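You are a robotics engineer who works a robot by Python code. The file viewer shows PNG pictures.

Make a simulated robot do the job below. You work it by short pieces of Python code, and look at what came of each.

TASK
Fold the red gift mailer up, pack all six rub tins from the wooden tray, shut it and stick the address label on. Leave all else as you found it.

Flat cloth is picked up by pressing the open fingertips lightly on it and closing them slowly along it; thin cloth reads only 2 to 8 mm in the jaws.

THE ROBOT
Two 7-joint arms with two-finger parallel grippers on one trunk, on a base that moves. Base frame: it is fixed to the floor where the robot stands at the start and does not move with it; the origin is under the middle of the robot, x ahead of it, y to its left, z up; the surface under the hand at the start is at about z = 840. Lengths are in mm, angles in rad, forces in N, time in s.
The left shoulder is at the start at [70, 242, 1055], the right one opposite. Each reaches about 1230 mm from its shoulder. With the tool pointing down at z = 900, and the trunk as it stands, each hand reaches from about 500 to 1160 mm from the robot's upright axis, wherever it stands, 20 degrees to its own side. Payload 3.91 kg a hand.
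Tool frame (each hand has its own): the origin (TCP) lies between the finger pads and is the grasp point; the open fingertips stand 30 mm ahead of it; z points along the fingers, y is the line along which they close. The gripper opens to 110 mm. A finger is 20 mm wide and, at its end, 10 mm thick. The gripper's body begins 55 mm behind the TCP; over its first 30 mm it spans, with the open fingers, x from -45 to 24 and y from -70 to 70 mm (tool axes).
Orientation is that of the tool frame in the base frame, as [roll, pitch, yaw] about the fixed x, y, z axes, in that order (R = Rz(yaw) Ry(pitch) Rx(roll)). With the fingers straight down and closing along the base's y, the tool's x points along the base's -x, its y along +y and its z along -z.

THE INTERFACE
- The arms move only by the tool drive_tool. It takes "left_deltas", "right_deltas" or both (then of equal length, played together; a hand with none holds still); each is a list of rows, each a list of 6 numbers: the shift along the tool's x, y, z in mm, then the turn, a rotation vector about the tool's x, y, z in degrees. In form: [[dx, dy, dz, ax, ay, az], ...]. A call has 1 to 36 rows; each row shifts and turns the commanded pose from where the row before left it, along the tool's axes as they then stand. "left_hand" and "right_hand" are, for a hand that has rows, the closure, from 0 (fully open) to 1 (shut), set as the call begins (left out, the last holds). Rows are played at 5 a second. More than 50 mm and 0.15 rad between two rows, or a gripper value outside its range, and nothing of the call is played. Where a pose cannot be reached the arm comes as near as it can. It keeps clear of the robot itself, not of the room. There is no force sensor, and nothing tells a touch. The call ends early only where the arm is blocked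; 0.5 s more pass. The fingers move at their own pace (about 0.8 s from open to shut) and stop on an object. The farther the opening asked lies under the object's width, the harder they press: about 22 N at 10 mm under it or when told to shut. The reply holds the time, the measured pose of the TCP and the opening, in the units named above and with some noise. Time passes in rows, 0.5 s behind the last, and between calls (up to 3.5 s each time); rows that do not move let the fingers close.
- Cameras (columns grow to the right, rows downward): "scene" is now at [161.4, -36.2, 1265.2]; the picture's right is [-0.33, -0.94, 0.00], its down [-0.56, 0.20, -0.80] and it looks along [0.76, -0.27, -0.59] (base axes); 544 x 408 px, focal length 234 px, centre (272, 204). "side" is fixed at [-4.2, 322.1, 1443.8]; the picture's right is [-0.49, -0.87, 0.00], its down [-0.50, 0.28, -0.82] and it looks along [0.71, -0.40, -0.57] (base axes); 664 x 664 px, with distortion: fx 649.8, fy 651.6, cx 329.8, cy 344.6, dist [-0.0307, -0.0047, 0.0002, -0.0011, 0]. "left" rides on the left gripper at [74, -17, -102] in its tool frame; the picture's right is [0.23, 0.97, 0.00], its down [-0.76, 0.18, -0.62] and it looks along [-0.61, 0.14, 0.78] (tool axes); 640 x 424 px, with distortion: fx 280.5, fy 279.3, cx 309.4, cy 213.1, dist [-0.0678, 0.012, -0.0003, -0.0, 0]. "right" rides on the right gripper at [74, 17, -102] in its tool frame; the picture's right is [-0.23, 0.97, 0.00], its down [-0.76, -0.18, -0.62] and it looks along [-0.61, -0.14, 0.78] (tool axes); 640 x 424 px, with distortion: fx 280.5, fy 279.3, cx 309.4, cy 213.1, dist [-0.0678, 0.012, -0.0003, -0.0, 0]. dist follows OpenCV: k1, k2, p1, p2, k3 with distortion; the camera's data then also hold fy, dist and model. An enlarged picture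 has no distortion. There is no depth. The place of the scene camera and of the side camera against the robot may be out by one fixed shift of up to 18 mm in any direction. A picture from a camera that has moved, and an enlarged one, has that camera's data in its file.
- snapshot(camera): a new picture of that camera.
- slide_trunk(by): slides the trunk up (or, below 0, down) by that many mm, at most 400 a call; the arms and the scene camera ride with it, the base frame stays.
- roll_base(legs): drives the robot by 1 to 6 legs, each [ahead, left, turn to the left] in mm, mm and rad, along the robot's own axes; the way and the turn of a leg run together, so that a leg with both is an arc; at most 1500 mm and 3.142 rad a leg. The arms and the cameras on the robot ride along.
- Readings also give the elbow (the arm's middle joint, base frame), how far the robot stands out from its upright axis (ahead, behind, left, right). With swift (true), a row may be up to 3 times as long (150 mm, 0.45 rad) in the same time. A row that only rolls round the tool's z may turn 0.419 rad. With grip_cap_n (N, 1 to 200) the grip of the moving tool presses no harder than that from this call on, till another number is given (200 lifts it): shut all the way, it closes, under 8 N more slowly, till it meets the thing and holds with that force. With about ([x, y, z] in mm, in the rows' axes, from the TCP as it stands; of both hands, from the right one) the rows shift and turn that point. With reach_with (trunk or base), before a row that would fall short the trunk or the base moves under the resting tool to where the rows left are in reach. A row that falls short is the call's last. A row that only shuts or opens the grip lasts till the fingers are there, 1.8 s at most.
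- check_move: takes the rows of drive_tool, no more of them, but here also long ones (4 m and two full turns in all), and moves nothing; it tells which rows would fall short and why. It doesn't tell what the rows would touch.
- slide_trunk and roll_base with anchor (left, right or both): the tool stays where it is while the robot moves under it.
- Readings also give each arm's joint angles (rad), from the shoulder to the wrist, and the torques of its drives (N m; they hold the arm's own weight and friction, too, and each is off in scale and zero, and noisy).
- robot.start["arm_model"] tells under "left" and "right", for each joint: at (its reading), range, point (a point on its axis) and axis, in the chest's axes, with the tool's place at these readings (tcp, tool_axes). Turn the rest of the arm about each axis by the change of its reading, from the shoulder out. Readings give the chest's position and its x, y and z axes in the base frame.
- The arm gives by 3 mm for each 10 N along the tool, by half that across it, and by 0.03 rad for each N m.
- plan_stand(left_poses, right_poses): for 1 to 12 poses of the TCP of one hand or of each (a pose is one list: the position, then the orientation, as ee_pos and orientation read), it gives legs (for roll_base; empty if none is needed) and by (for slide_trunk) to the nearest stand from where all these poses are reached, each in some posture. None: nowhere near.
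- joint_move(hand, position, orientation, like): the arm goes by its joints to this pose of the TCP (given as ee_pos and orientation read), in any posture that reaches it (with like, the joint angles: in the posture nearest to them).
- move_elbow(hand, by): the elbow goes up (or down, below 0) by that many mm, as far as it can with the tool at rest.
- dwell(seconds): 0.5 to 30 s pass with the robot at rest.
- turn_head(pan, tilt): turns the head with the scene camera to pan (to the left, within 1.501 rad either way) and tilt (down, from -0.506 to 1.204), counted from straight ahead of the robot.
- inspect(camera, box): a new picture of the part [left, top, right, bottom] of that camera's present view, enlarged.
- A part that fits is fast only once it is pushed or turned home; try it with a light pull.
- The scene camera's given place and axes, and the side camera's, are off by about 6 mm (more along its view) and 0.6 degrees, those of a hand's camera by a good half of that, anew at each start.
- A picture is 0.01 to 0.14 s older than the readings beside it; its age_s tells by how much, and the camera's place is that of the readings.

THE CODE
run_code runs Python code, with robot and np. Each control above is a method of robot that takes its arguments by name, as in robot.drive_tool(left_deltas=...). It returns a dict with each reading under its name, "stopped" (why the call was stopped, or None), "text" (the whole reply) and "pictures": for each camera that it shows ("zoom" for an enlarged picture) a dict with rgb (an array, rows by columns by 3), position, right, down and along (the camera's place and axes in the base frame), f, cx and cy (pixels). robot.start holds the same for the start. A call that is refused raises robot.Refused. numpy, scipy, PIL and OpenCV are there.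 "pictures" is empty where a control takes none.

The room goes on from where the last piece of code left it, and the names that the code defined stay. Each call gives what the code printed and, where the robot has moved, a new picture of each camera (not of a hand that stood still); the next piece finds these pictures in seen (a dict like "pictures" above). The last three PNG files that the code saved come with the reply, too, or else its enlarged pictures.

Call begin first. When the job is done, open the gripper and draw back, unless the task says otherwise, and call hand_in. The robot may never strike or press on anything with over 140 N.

Request:
begin()

```text
The code runs in /workdir/runs/start0.
t: 0.0
left_ee_pos: [591.5, 247.9, 1138.5]
left_orientation: [-3.142, -0.002, 3.14]
left_width: 109.9
left_joint angles: [1.679, 0.946, -1.094, 2.103, -1.211, 2.011, -1.888]
left_joint torques: [37.67, -1.36, 16.47, -7.65, -0.01, 0.24, 0.0]
left_elbow: [411.7, 662.1, 1108.2]
right_ee_pos: [652.8, -338.8, 1090.8]
right_orientation: [-3.141, 0.0, -3.141]
right_width: 109.9
right_joint angles: [1.546, 1.047, -1.063, 2.0, -1.374, 2.011, -2.147]
right_joint torques: [37.41, 2.21, 17.51, -0.67, -0.02, 0.03, 0.03]
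right_elbow: [368.5, -695.5, 1065.8]
trunk travel left (down, up): [-500.0, 440.0]
robot x, y, heading: [3.2, 3.9, 0.002]
stands out: [718.0, 270.0, 753.0, 789.0]
chest position: [9.9, -0.6, 1053.9]
chest axes: [[1.0, 0.0, -0.0084], [0.0, 1.0, 0.0005], [0.0084, -0.0005, 1.0]]
head pan, tilt: [-0.34, 0.628]
at 0 s; pictures: scene, right, left, side
```

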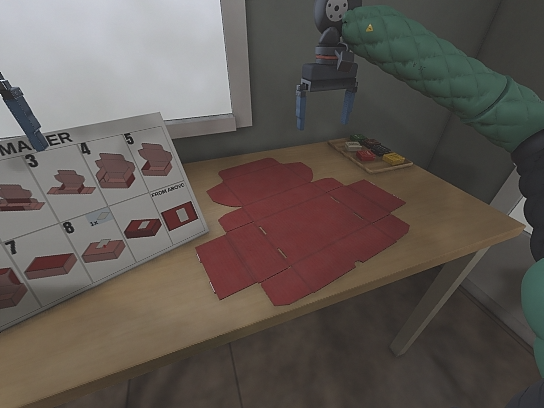

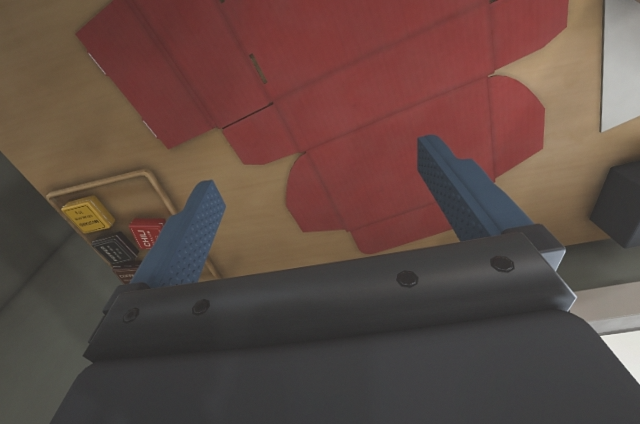

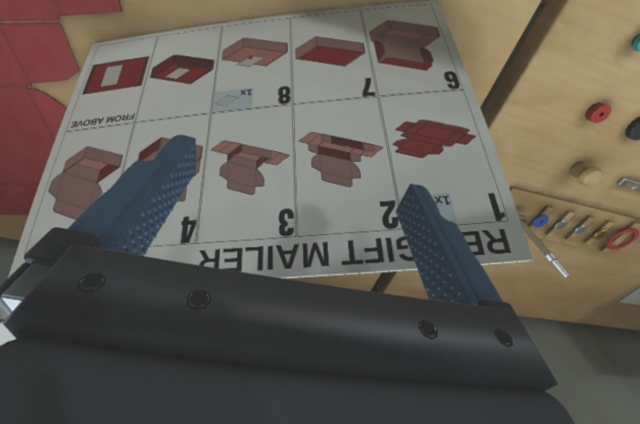

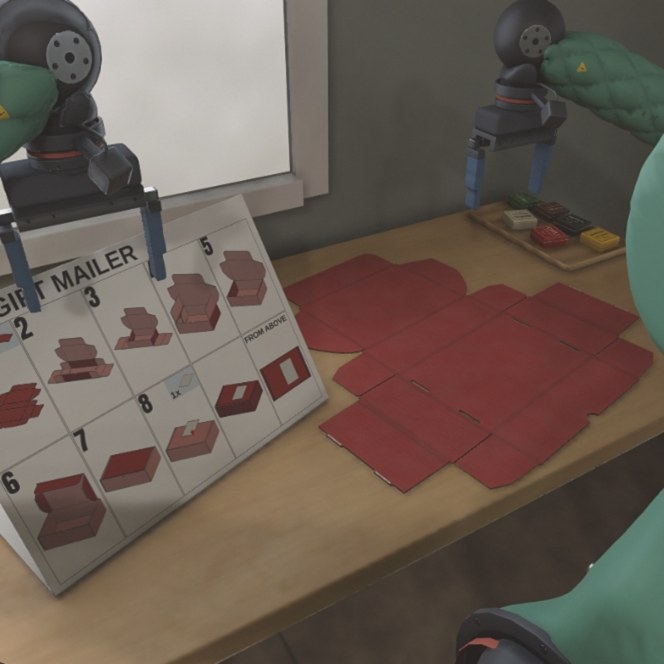

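```python
from PIL import Image
import cv2, json
print(robot.start.keys())
for k,v in robot.start['pictures'].items():
    print(k,{a:b for a,b in v.items() if a!='rgb'}, v['rgb'].shape)
print(json.dumps(robot.start['arm_model'],default=str))
r=robot.inspect(camera='left',box=[40,0,320,200])
a=Image.fromarray(r['pictures']['zoom']['rgb']).rotate(180); a.save('a.png'); print(a.size)
r=robot.inspect(camera='left',box=[250,0,540,220])
a=Image.fromarray(r['pictures']['zoom']['rgb']).rotate(180); a.save('b.png')
r=robot.inspect(camera='side',box=[0,190,340,600])
a=Image.fromarray(r['pictures']['zoom']['rgb']); a.save('c.png')
```

```text
dict_keys(['stopped', 'text', 't', 'left_ee_pos', 'left_orientation', 'left_width', 'left_joint angles', 'left_joint torques', 'left_elbow', 'right_ee_pos', 'right_orientation', 'right_width', 'right_joint angles', 'right_joint torques', 'right_elbow', 'trunk travel left (down, up)', 'robot x, y, heading', 'stands out', 'chest position', 'chest axes', 'head pan, tilt', 'pictures', 'arm_model'])
scene {'position': array([ 161.4,  -36.2, 1265.2]), 'right': array([-0.3332, -0.9429,  0.0024]), 'down': array([-0.5607,  0.1961, -0.8044]), 'along': array([ 0.758 , -0.2693, -0.594 ]), 'f': 233.6, 'cx': 272.0, 'cy': 204.0, 'age_s': 0.033} (408, 544, 3)
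right {'position': array([ 579.3, -321.7, 1192.7]), 'right': array([2.275e-01, 9.738e-01, 1.000e-04]), 'down': array([ 0.7617, -0.1779,  0.6229]), 'along': array([ 0.6066, -0.1417, -0.7823]), 'f': 280.5, 'cx': 309.4, 'cy': 213.1, 'fy': 279.3, 'dist': array([-0.0678,  0.012 , -0.0003, -0.    ,  0.    ]), 'model': 'radial', 'age_s': 0.045} (424, 640, 3)
left {'position': array([ 517.2,  230.2, 1241.7]), 'right': array([-0.2283,  0.9736,  0.0021]), 'down': array([0.7622, 0.1774, 0.6226]), 'along': array([ 0.6058,  0.1437, -0.7825]), 'f': 280.5, 'cx': 309.4, 'cy': 213.1, 'fy': 279.3, 'dist': array([-0.0678,  0.012 , -0.0003, -0.    ,  0.    ]), 'model': 'radial', 'age_s': 0.043} (424, 640, 3)
side {'position': array([  -4.2,  322.1, 1443.8]), 'right': array([-0.4939, -0.8695,  0.    ]), 'down': array([-0.4981,  0.2829, -0.8197]), 'along': array([ 0.7128, -0.4048, -0.5728]), 'f': 649.8, 'cx': 329.8, 'cy': 344.6, 'fy': 651.6, 'dist': array([-0.0307, -0.0047,  0.0002, -0.0011,  0.    ]), 'model': 'radial', 'age_s': 0.108} (664, 664, 3)
{"left": {"at": [1.67883, 0.94527, -1.09467, 2.10277, -1.21073, 2.01044, -1.88775], "range": [[-1.15192, 2.96706], [-0.40143, 2.56563], [-2.56563, 2.56563], [0.03491, 2.51327], [-2.86234, 2.86234], [-2.00713, 2.00713], [-3.00197, 3.00197]], "point": [[61.1, 156.4, 1.2], [61.1, 243.0, 1.1], [155.5, 374.5, 12.1], [400.2, 662.1, 57.8], [475.3, 540.9, 138.8], [568.9, 249.2, 284.9], [569.8, 249.1, 229.9]], "axis": [[0.0, -1.0, 0.0005], [-0.1162, 0.0005, 0.9932], [-0.5816, -0.8106, -0.0677], [0.4724, -0.2688, -0.8394], [-0.2757, 0.8595, -0.4304], [0.9499, 0.3122, 0.0149], [-0.0158, 0.0004, 0.9999]], "slides": [false, false, false, false, false, false, false], "tcp": [571.9, 249.1, 95.0], "tool_axes": [[-0.9999, -0.0006, -0.0158], [-0.0006, 1.0, -0.0004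], [0.0158, -0.0004, -0.9999]]}, "right": {"at": [1.54654, 1.04632, -1.06378, 2.00102, -1.37305, 2.01114, -2.1471], "range": [[-1.15192, 2.96706], [-0.40143, 2.56563], [-2.56563, 2.56563], [0.03491, 2.51327], [-2.86234, 2.86234], [-2.00713, 2.00713], [-3.00197, 3.00197]], "point": [[61.1, -155.4, 1.3], [61.1, -242.0, 1.4], [142.3, -382.4, 0.2], [360.2, -693.9, 14.9], [466.5, -595.1, 91.2], [631.5, -337.4, 238.4], [632.3, -337.5, 183.4]], "axis": [[0.0, -1.0, 0.0005], [-0.0157, -0.0005, -0.9999], [0.5006, -0.8656, -0.0075], [-0.4066, -0.2427, 0.8808], [0.4859, 0.759, 0.4334], [-0.8385, 0.5447, -0.0138], [0.0159, -0.0009, -0.9999]], "slides": [false, false, false, false, false, false, false], "tcp": [634.5, -337.6, 48.4], "tool_axes": [[-0.9999, -0.0003, -0.0159], [-0.0002, 1.0, -0.0009], [0.0159, -0.0009, -0.9999]]}}
(640, 422)
at 0 s; pictures: a.png, b.png, c.png
```

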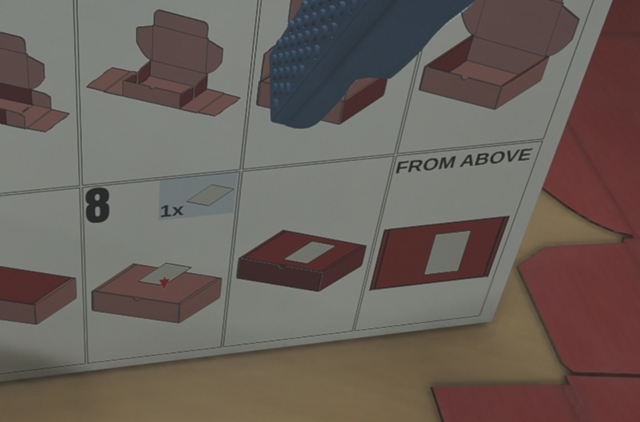

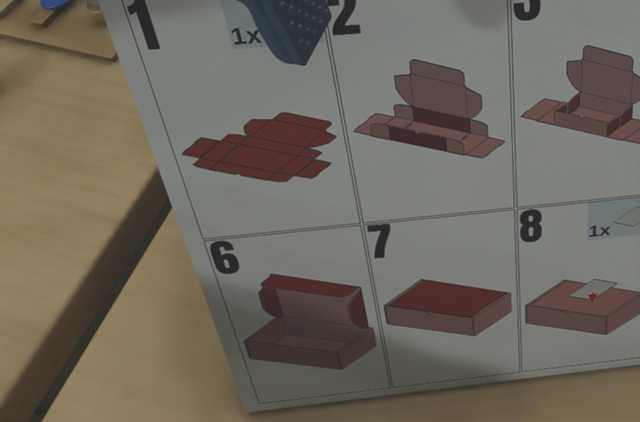

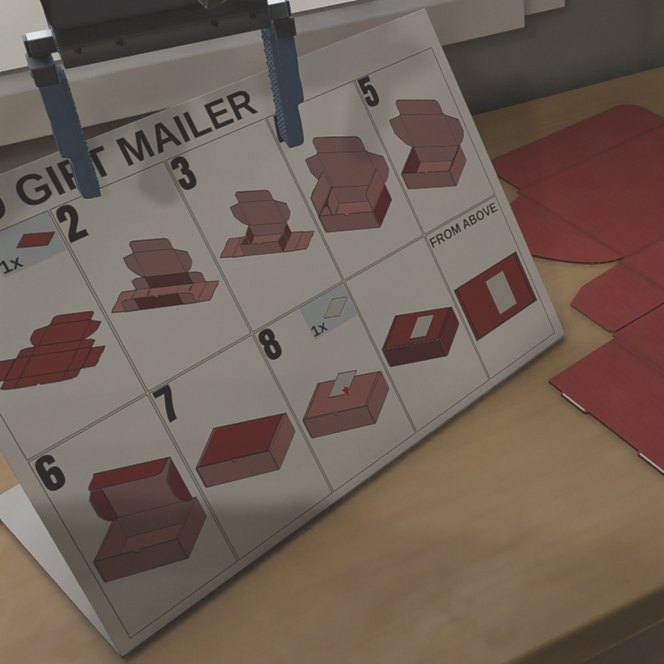

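```python
def zoom(cam,box,name=None,rot=0):
    r=robot.inspect(camera=cam,box=[int(b) for b in box])
    p=r['pictures']['zoom']
    im=Image.fromarray(p['rgb'])
    if rot: im=im.rotate(rot)
    if name: im.save(name)
    return p
def br(rgb,g=0.7):
    return (255*(rgb/255.)**g).astype(np.uint8)
def mosaic(ims,cols,name):
    h=max(i.shape[0] for i in ims); w=max(i.shape[1] for i in ims)
    rows=(len(ims)+cols-1)//cols
    M=np.zeros((rows*h,cols*w,3),np.uint8)
    for k,i in enumerate(ims):
        M[(k//cols)*h:(k//cols)*h+i.shape[0],(k%cols)*w:(k%cols)*w+i.shape[1]]=i
    Image.fromarray(M).save(name)
ims=[br(zoom('side',b)['rgb']) for b in [[30,310,140,420],[100,275,210,385],[150,250,260,360],[190,220,300,330]]]
mosaic(ims,2,'a.png')
ims=[br(zoom('side',b)['rgb']) for b in [[20,455,130,565],[85,410,195,520],[140,365,250,475],[205,325,325,445]]]
mosaic(ims,2,'b.png')
ims=[br(zoom('side',b)['rgb']) for b in [[270,230,490,450],[450,180,660,390],[300,330,520,550],[450,300,660,510]]]
mosaic(ims,2,'c.png')
```

```text
at 0 s; pictures: a.png, b.png, c.png
```

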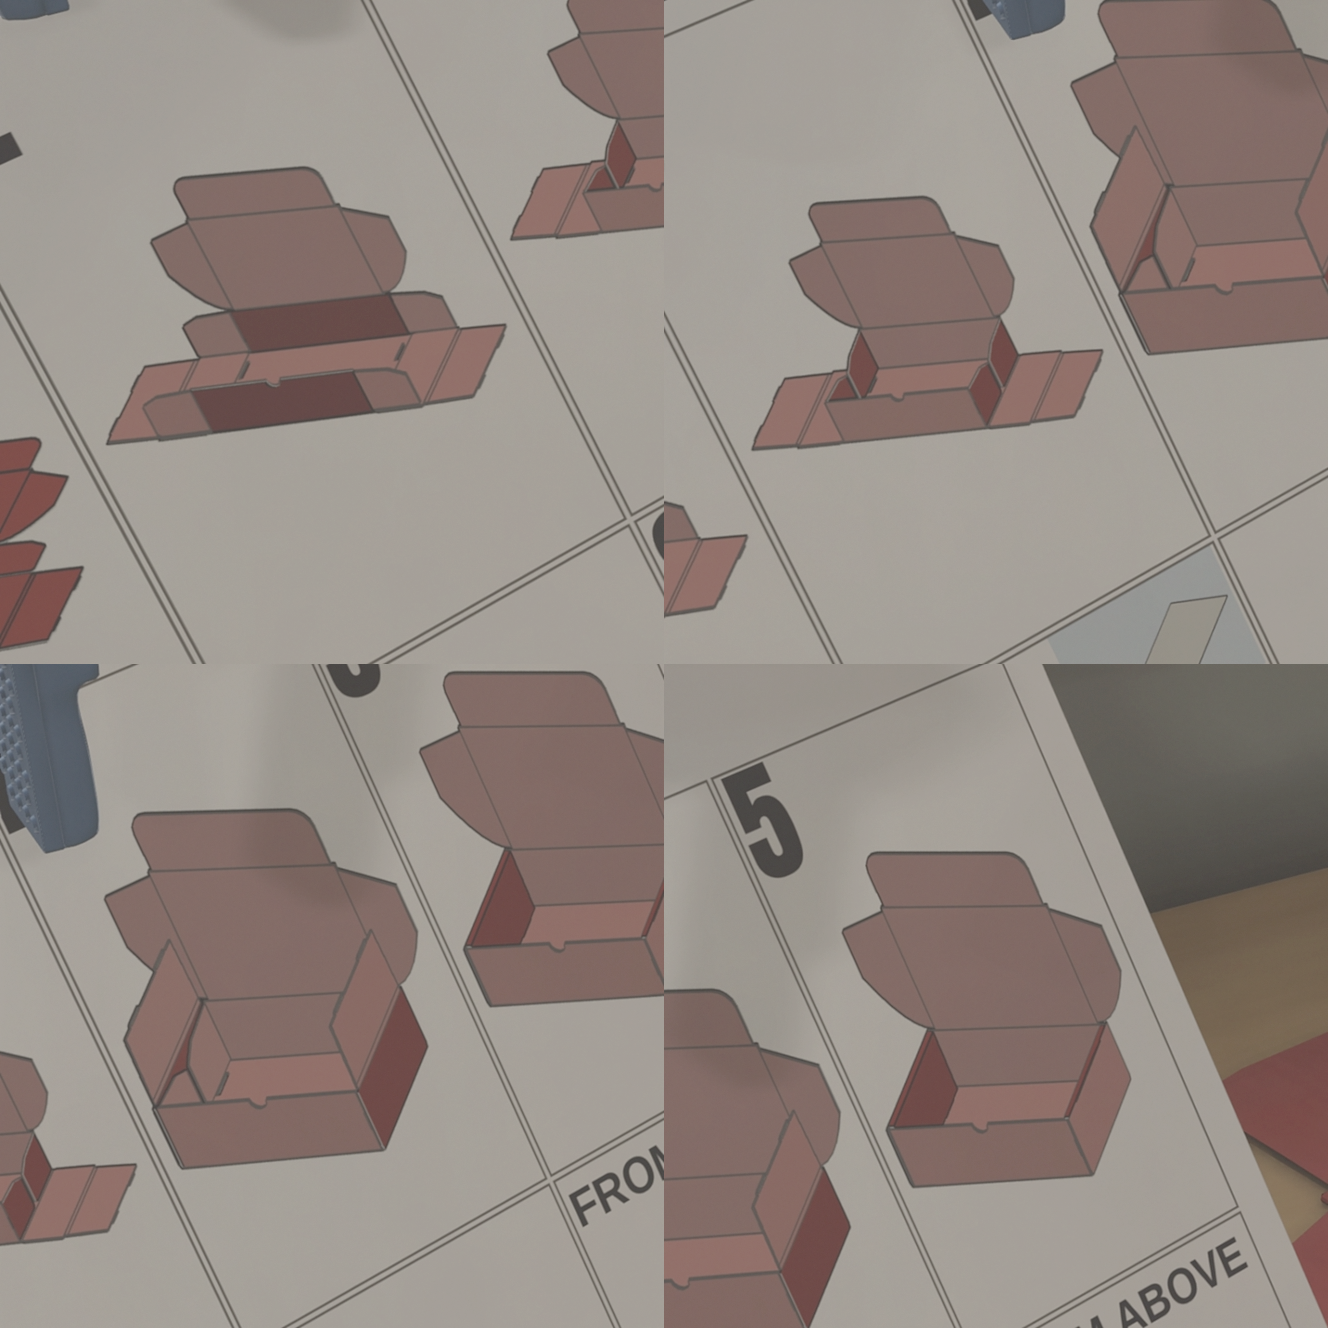

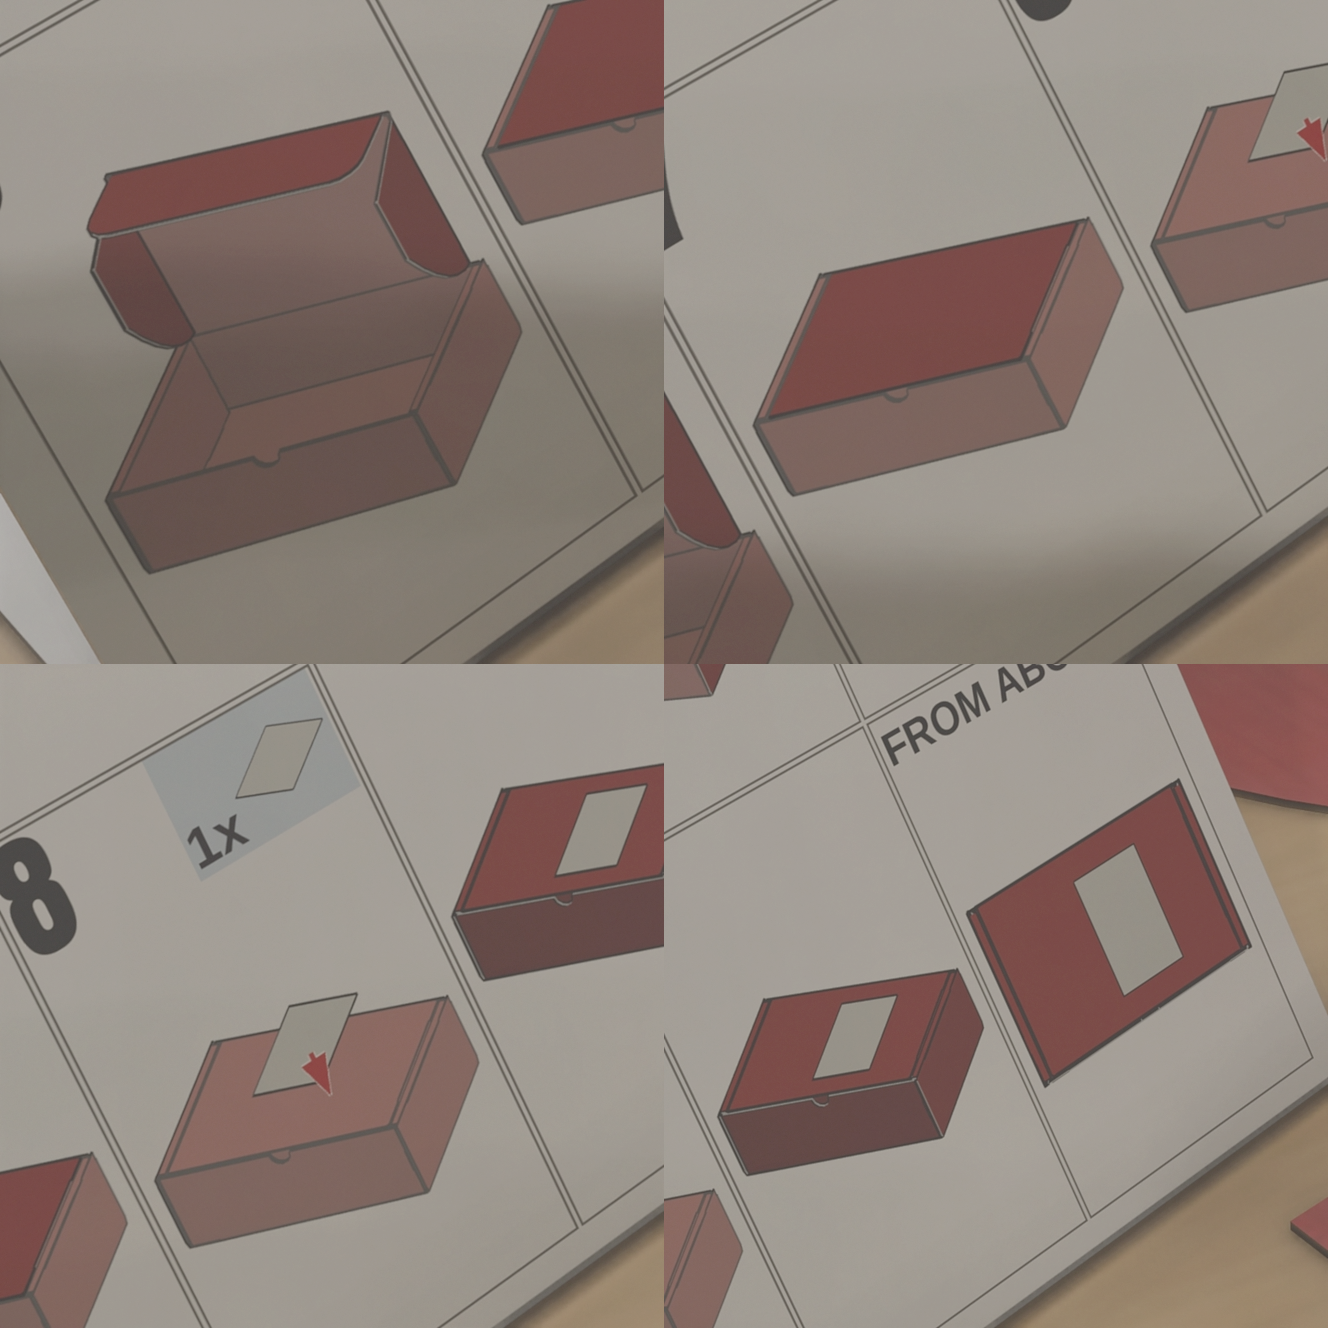

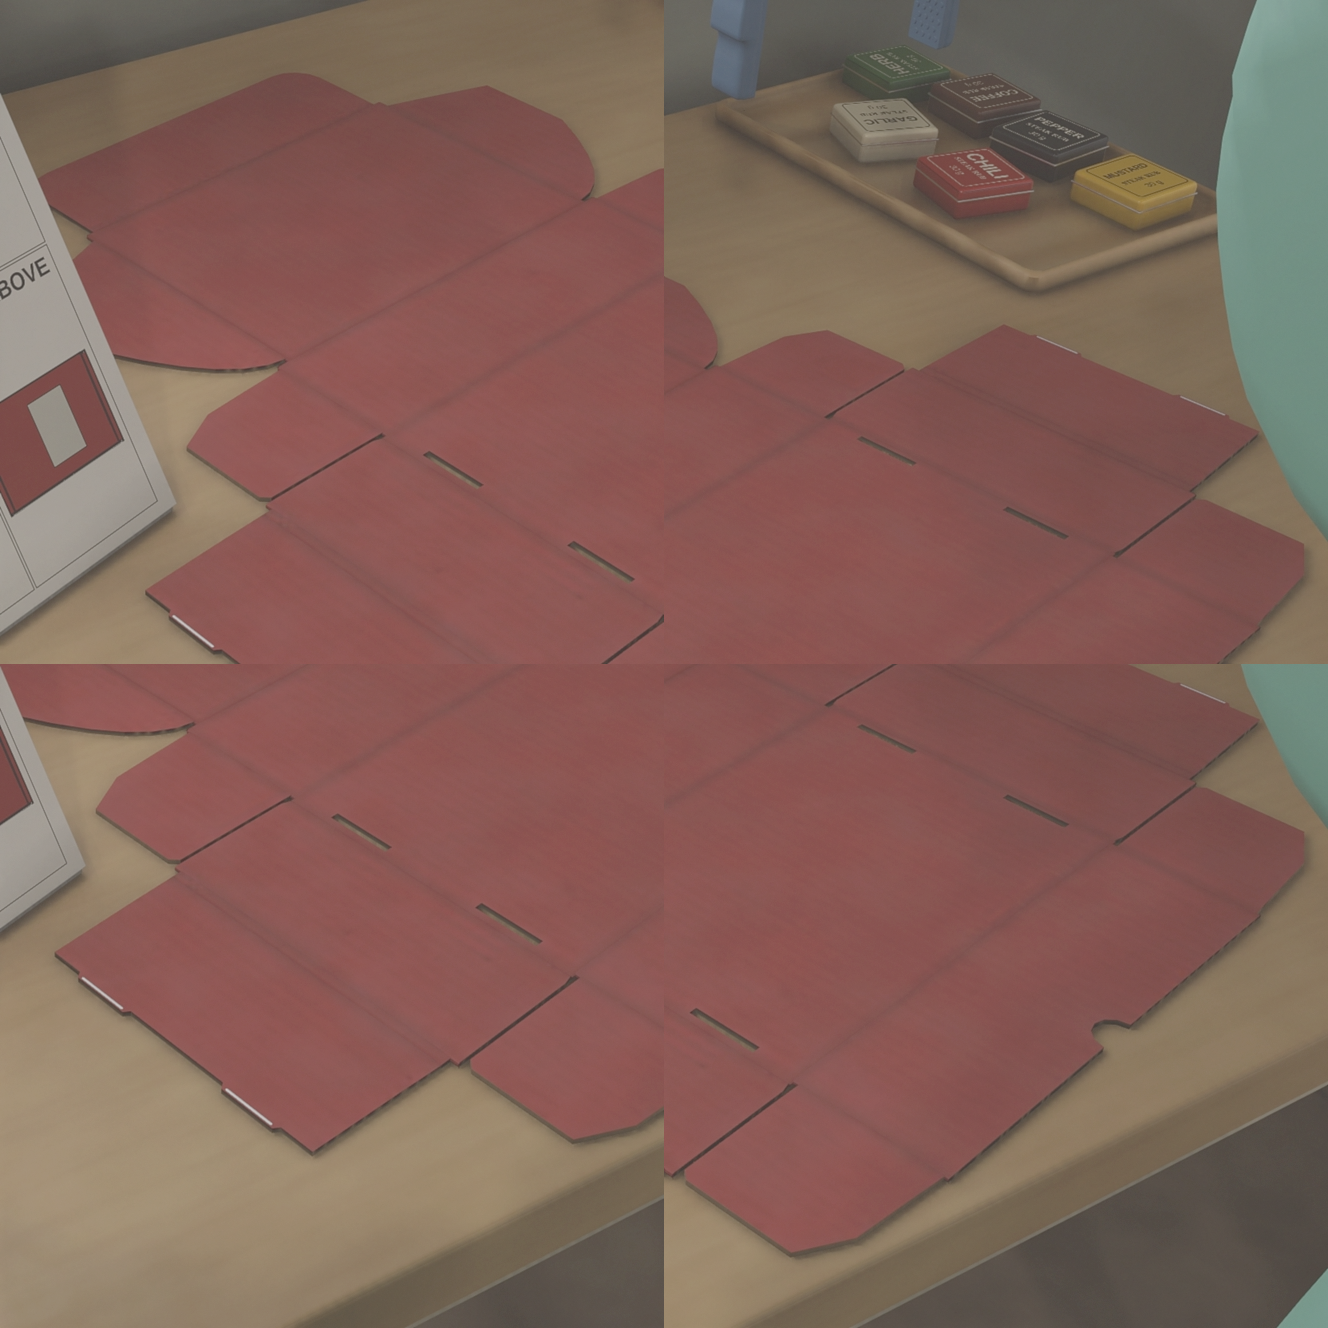

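```python
from scipy.spatial.transform import Rotation as Rot
from PIL import ImageDraw
def proj(p,P):
    P=np.asarray(P,float); d=P-np.array(p['position'])
    x=d@np.array(p['right']); y=d@np.array(p['down']); z=d@np.array(p['along'])
    z=np.where(z<1,1e-3,z)
    x=x/z;y=y/z
    D=p.get('dist')
    if D is not None:
        r2=np.minimum(x*x+y*y,3.0); k=1+D[0]*r2+D[1]*r2*r2+D[4]*r2**3
        x,y=x*k+2*D[2]*x*y+D[3]*(r2+2*x*x), y*k+D[2]*(r2+2*y*y)+2*D[3]*x*y
    return np.stack([p['f']*x+p['cx'],p.get('fy',p['f'])*y+p['cy']],-1)
def ray(p,uv):
    K=np.array([[p['f'],0,p['cx']],[0,p.get('fy',p['f']),p['cy']],[0,0,1.]])
    D=p.get('dist'); D=np.zeros(5) if D is None else np.array(D,float)
    n=cv2.undistortPointsIter(np.array([[uv]],float),K,D,None,None,(cv2.TERM_CRITERIA_COUNT,30,0))[0,0]
    d=n[0]*np.array(p['right'])+n[1]*np.array(p['down'])+np.array(p['along'])
    return np.array(p['position'],float),d/np.linalg.norm(d)
def onz(p,uv,z=840):
    o,d=ray(p,uv); return o+d*(z-o[2])/d[2]
def tri(obs):
    A=np.zeros((3,3));b=np.zeros(3)
    rs=[ray(p,uv) for p,uv in obs]
    for o,d in rs:
        M=np.eye(3)-np.outer(d,d);A+=M;b+=M@o
    X=np.linalg.solve(A,b)
    return X,[np.linalg.norm(np.cross(X-o,d)) for o,d in rs]
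def ortho(p,x0,x1,y0,y1,z=840,s=1.0,grid=50,name=None,g=0.7):
    # up = +x, left = +y
    xs=x1-np.arange(int((x1-x0)*s))/s; ys=y1-np.arange(int((y1-y0)*s))/s
    X,Y=np.meshgrid(xs,ys,indexing='ij')
    uv=proj(p,np.stack([X,Y,np.full_like(X,z)],-1)).astype(np.float32)
    im=cv2.remap(br(p['rgb'],g),uv[...,0]-0.5,uv[...,1]-0.5,cv2.INTER_CUBIC)
    im=np.ascontiguousarray(im)
    if grid:
        ov=im.copy()
        for x in np.arange(np.ceil(x0/grid)*grid,x1,grid):
            r=int(round((x1-x)*s)); cv2.line(ov,(0,r),(im.shape[1],r),(0,255,255),1); cv2.putText(im,str(int(x)),(2,r-2),0,0.4,(255,255,0),1);cv2.putText(ov,str(int(x)),(2,r-2),0,0.4,(255,255,0),1)
        for y in np.arange(np.ceil(y0/grid)*grid,y1,grid):
            c=int(round((y1-y)*s)); cv2.line(ov,(c,0),(c,im.shape[0]),(0,255,255),1); cv2.putText(im,str(int(y)),(c+2,12),0,0.4,(255,255,0),1);cv2.putText(ov,str(int(y)),(c+2,12),0,0.4,(255,255,0),1)
        im=cv2.addWeighted(im,0.75,ov,0.25,0)
    if name: Image.fromarray(im).save(name)
    return im
S=robot.start['pictures']
ortho(S['side'],350,1100,-850,350,s=1.1,name='a.png')
ortho(S['right'],350,1100,-850,350,s=1.1,name='b.png')
ims=[]
for pan,tilt in [(0.6,0.6),(-1.0,0.6),(0.0,0.4),(-0.34,0.628)]:
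    r=robot.turn_head(pan=pan,tilt=tilt)
    r=robot.snapshot(camera='scene'); ims.append(br(r['pictures']['scene']['rgb']))
mosaic(ims,2,'c.png')
```

```text
at 7 s; pictures: scene, side, a.png, b.png, c.png
```

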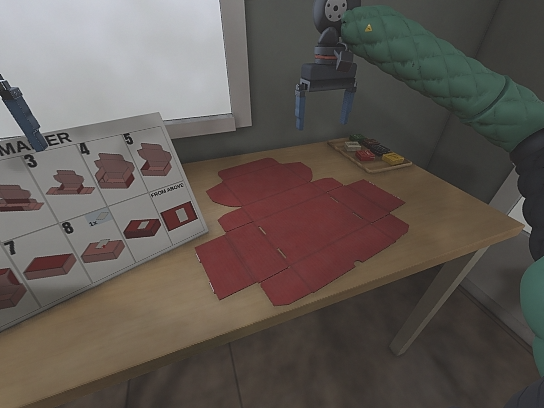

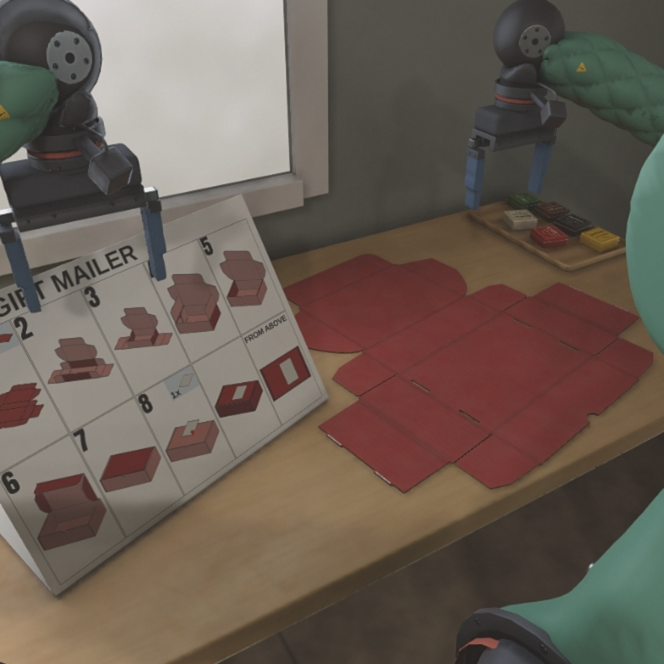

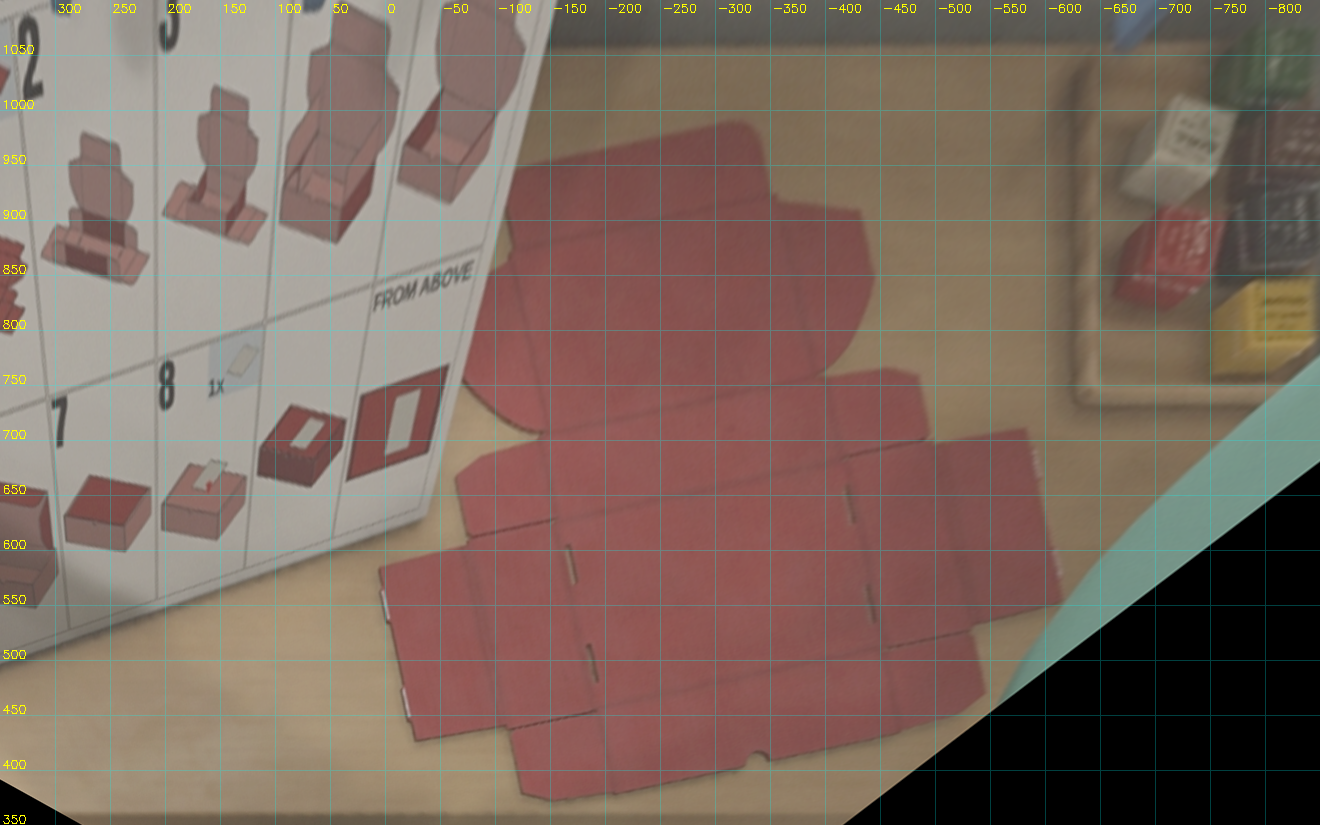

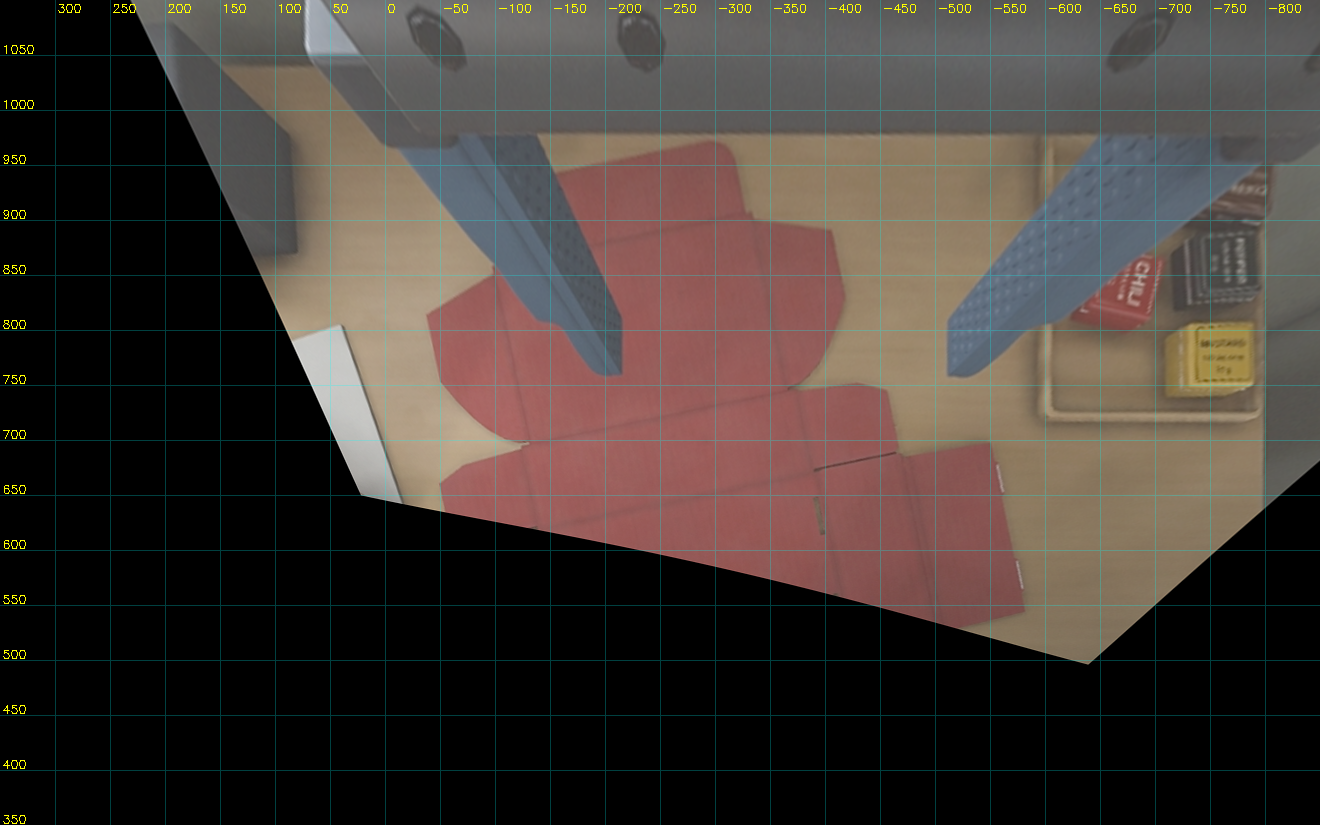

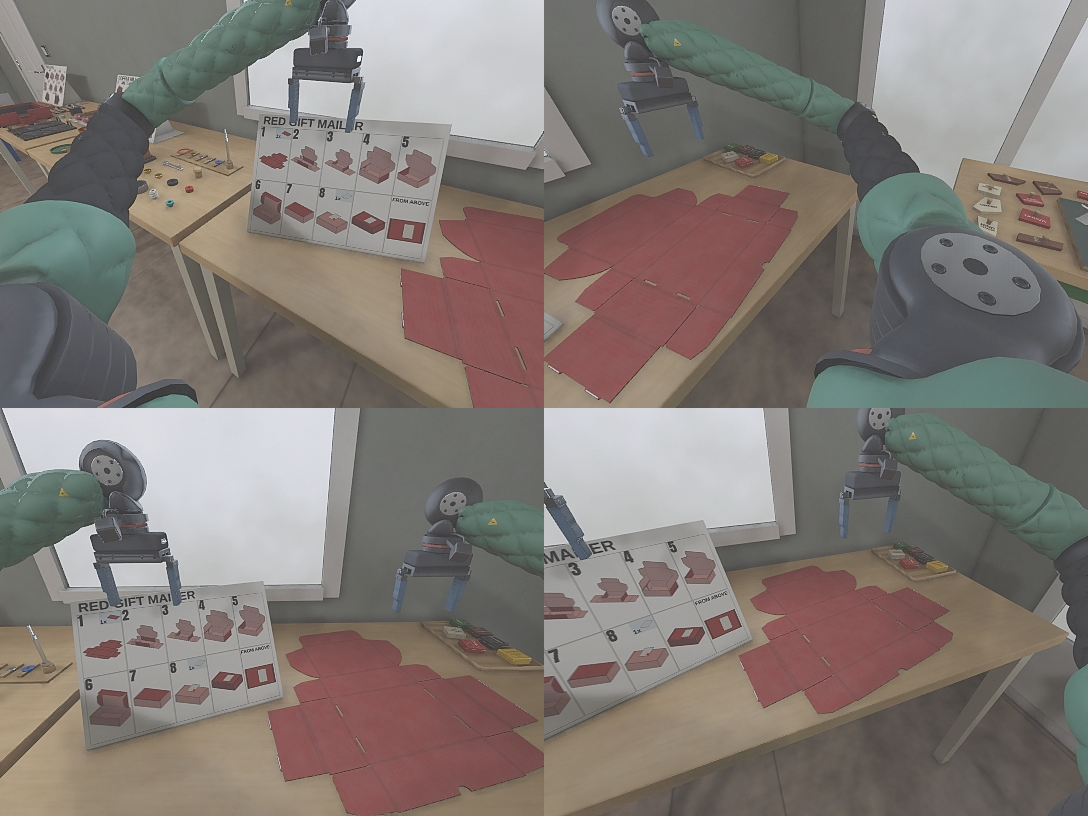

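```python
from scipy.spatial.transform import Slerp
def R_of(o): return Rot.from_euler('xyz',o).as_matrix()
def rz(d): return Rot.from_euler('z',d,degrees=True).as_matrix()
def rx(d): return Rot.from_euler('x',d,degrees=True).as_matrix()
def ry(d): return Rot.from_euler('y',d,degrees=True).as_matrix()
RD=np.diag([-1.,1,-1])
last=robot.start
CMD={h:(np.array(robot.start[h+'_ee_pos'],float),R_of(robot.start[h+'_orientation'])) for h in ['left','right']}
def meas(h,r=None):
    r=r or last
    return np.array(r[h+'_ee_pos'],float),R_of(r[h+'_orientation'])
def interp(p0,R0,p1,R1,step=40,astep=0.13,n=None):
    rv=Rot.from_matrix(R0.T@R1).as_rotvec()
    if n is None: n=max(1,int(np.ceil(max(np.linalg.norm(p1-p0)/step,np.linalg.norm(rv)/astep))))
    return [(p0+(p1-p0)*k/n,R0@Rot.from_rotvec(rv*k/n).as_matrix()) for k in range(1,n+1)]
def rows_of(p0,R0,poses):
    rows=[]
    for p,R in poses:
        rows.append([float(v) for v in list(R0.T@(p-p0))+list(np.degrees(Rot.from_matrix(R0.T@R).as_rotvec()))]); p0,R0=p,R
    return rows
def err(h):
    p,R=meas(h); pc,Rc=CMD[h]
    return np.round(p-pc,1),np.round(np.degrees(Rot.from_matrix(R@Rc.T).as_rotvec()),1)
def play(L=None,Rr=None,lh=None,rh=None,quiet=False,**kw):
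    global last
    n=max(len(L or []),len(Rr or []),1)
    P={}
    if L is not None or lh is not None: P['left']=list(L or [CMD['left']]); 
    if Rr is not None or rh is not None: P['right']=list(Rr or [CMD['right']])
    for h in P: P[h]=P[h]+[P[h][-1]]*(n-len(P[h]))
    for s in range(0,n,36):
        a=dict(kw)
        for h in P:
            a[h+'_deltas']=rows_of(*CMD[h],P[h][s:s+36])
        if lh is not None: a['left_hand']=lh
        if rh is not None: a['right_hand']=rh
        last=robot.drive_tool(**a)
        for h in P: CMD[h]=P[h][s:s+36][-1]
        if last['stopped']:
            print('STOPPED',last['stopped']); print(last['text'][:600])
            for h in P: CMD[h]=meas(h)
            return False
    if not quiet:
        for h in P: print(h,np.round(meas(h)[0],1),'err',*err(h),'w',last[h+'_width'])
    return True
def path(h,wps,step=40,astep=0.13):
    p0,R0=CMD[h]; out=[]
    for w in wps:
        p1=np.array(w[0],float) if w[0] is not None else p0; R1=w[1] if w[1] is not None else R0
        out+=interp(p0,R0,p1,R1,step,astep); p0,R0=p1,R1
    return out
def go(h,p=None,R=None,g=None,step=40,astep=0.13,**kw):
    ps=path(h,[(p,R)],step,astep)
    return play(L=ps,lh=g,**kw) if h=='left' else play(Rr=ps,rh=g,**kw)
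def snap(c): return robot.snapshot(camera=c)['pictures'][c]
go('right',[700,-250,1200],RD)
go('right',[800,-150,1200],rz(45)@ry(10)@RD)
print(last['text'])
```

```text
right [ 699.2 -248.2 1201.2] err [-0.8  1.8  1.2] [-0. -0.  0.] w 109.9
right [ 797.6 -150.  1200.8] err [-2.4  0.   0.8] [ 0.1 -0.1 -0. ] w 109.9
t: 10.5
left_ee_pos: [592.5, 249.2, 1138.0]
left_orientation: [-3.142, -0.002, 3.14]
left_width: 109.9
left_joint angles: [1.681, 0.944, -1.094, 2.105, -1.208, 2.011, -1.883]
left_joint torques: [38.25, -1.98, 16.99, -7.49, 0.11, 0.26, 0.0]
left_elbow: [411.2, 659.6, 1108.9]
right_ee_pos: [797.6, -150.0, 1200.8]
right_orientation: [-3.141, -0.172, -2.357]
right_width: 109.9
right_joint angles: [2.058, 0.56, -1.651, 1.473, -1.155, 1.951, -2.983]
right_joint torques: [50.24, -3.97, 16.88, -4.39, -0.11, 0.08, -0.1]
right_elbow: [496.0, -497.9, 1274.0]
right joints allow a turn about the tool's z of: [6.283, 0.0]
trunk travel left (down, up): [-500.0, 440.0]
robot x, y, heading: [3.2, 3.9, 0.002]
stands out: [882.0, 270.0, 755.0, 583.0]
chest position: [10.8, 1.6, 1053.1]
chest axes: [[0.9999, -0.0003, -0.01], [0.0003, 1.0, -0.0016], [0.01, 0.0016, 0.9999]]
head pan, tilt: [-0.342, 0.628]
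at 10 s; pictures: scene, right, side
```

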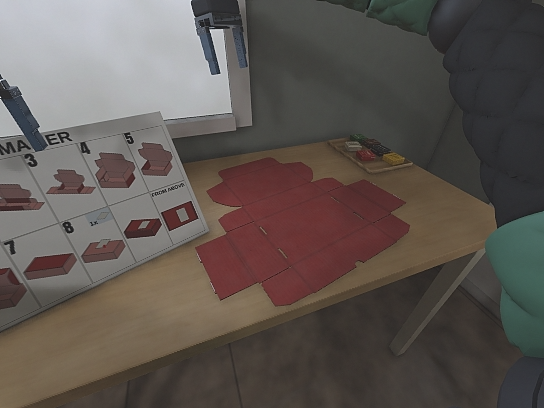

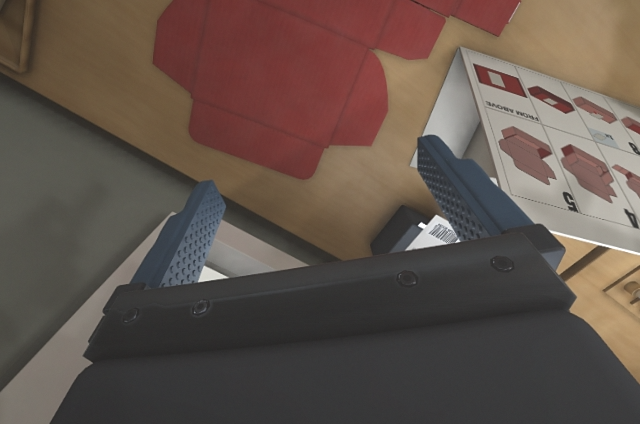

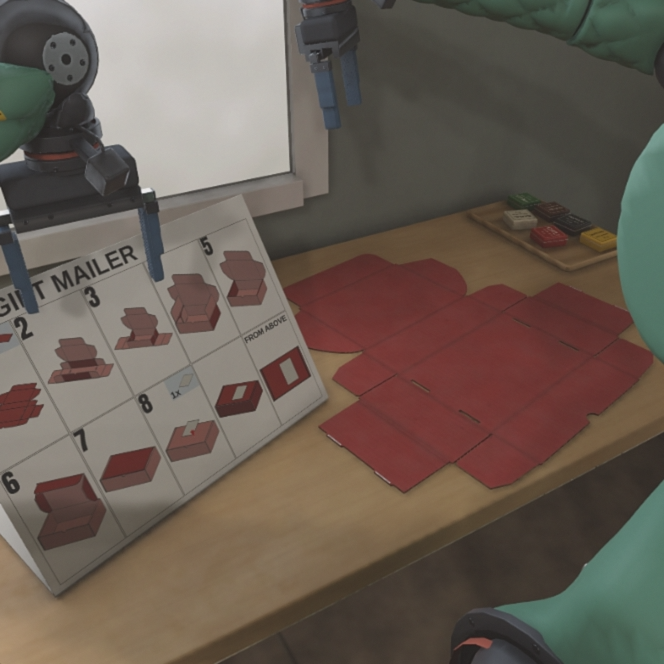

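```python
V={}
V['r1']=seen['right']
go('right',[660,-330,1150],rz(0)@ry(25)@RD)
V['r2']=snap('right')
go('left',[620,248,1260],RD)
go('left',[850,130,1230],ry(15)@RD)
V['l1']=snap('left')
print(last['text'])
zoom('left',[180,20,440,200],'a.png')
```

```text
right [ 658.4 -328.4 1151.1] err [-1.6  1.6  1.1] [-0.1  0.3 -0.1] w 109.9
left [ 617.8  248.  1263. ] err [-2.2  0.   3. ] [ 0.1  0.1 -0.1] w 109.9
left [ 848.4  128.8 1231.3] err [-1.6 -1.2  1.3] [-0.  -0.2 -0. ] w 109.9
t: 17.0
left_ee_pos: [848.4, 128.8, 1231.3]
left_orientation: [-3.141, -0.258, 3.141]
left_width: 109.9
left_joint angles: [2.173, 0.426, -1.894, 1.199, -0.871, 1.901, -2.375]
left_joint torques: [52.84, -2.63, 16.99, -10.58, 0.21, 0.34, -0.01]
left_elbow: [497.8, 433.5, 1331.7]
right_ee_pos: [659.2, -329.8, 1152.0]
right_orientation: [3.141, -0.441, 3.14]
right_width: 109.9
right_joint angles: [2.262, 0.923, -1.963, 1.766, -0.822, 1.962, -2.276]
right_joint torques: [39.82, -14.69, 16.61, -4.43, 0.22, 0.36, 0.24]
right_elbow: [351.3, -654.0, 1268.1]
left joints allow a turn about the tool's z of: [0.698, -5.585]
trunk travel left (down, up): [-500.0, 440.0]
robot x, y, heading: [3.2, 3.9, 0.002]
stands out: [961.0, 270.0, 528.0, 750.0]
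chest position: [10.1, -2.7, 1054.4]
chest axes: [[0.9999, -0.0001, -0.01], [0.0001, 1.0, 0.0018], [0.01, -0.0018, 0.9999]]
head pan, tilt: [-0.342, 0.628]
at 17 s; pictures: scene, right, left, side, a.png
```

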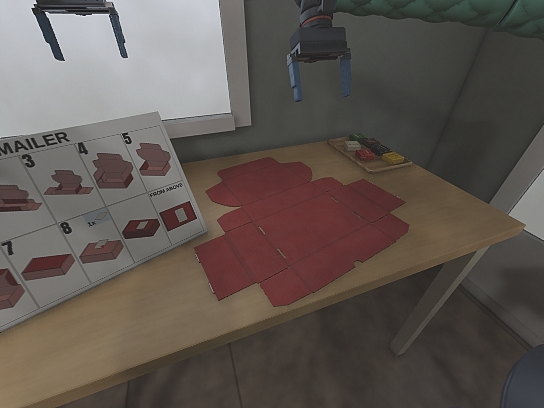

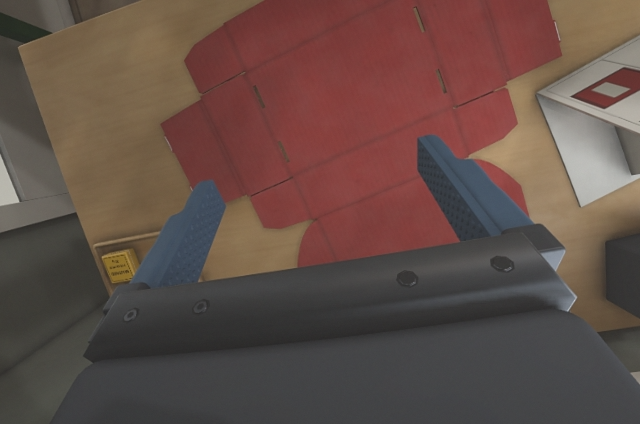

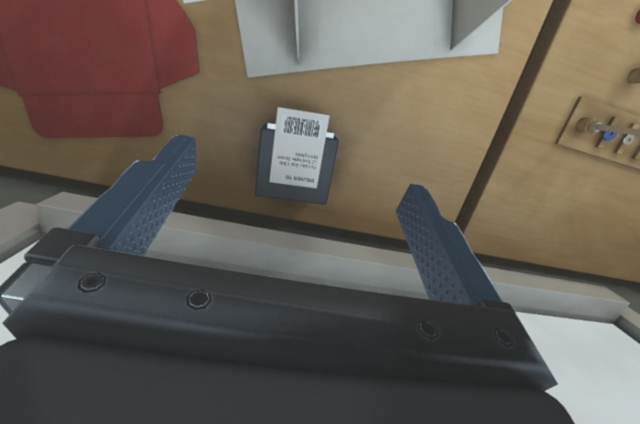

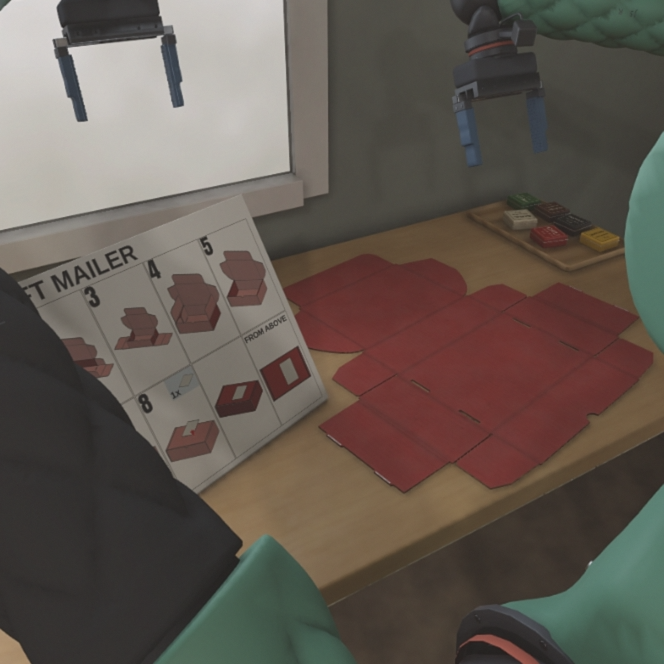

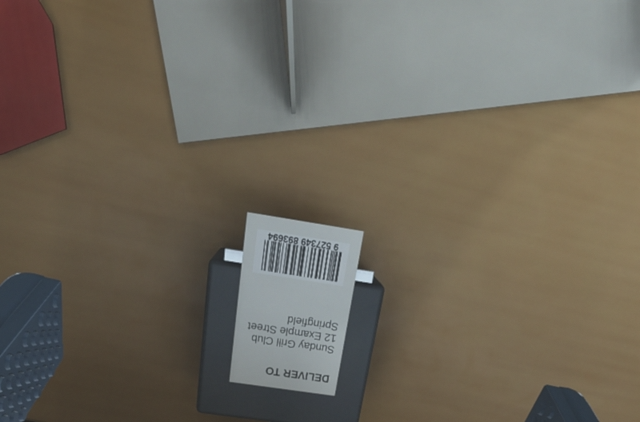

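```python
go('left',[620,248,1260],RD)
ims=[]
for pan,tilt in [(1.5,0.7),(-1.5,0.7),(-1.5,0.2),(0.0,1.2)]:
    r=robot.turn_head(pan=pan,tilt=tilt)
    p=snap('scene'); V['s%g_%g'%(pan,tilt)]=p; ims.append(br(p['rgb']))
mosaic(ims,2,'c.png')
robot.turn_head(pan=-0.4,tilt=0.7)
ortho(V['r2'],330,1000,-700,80,s=1.5,name='a.png')
ortho(V['l1'],330,1100,-400,500,s=1.3,name='b.png')
```

```text
left [ 617.9  249.9 1261.2] err [-2.1  1.9  1.2] [ 0.  -0.1 -0. ] w 109.9
at 29 s; pictures: scene, left, side, c.png, a.png, b.png
```

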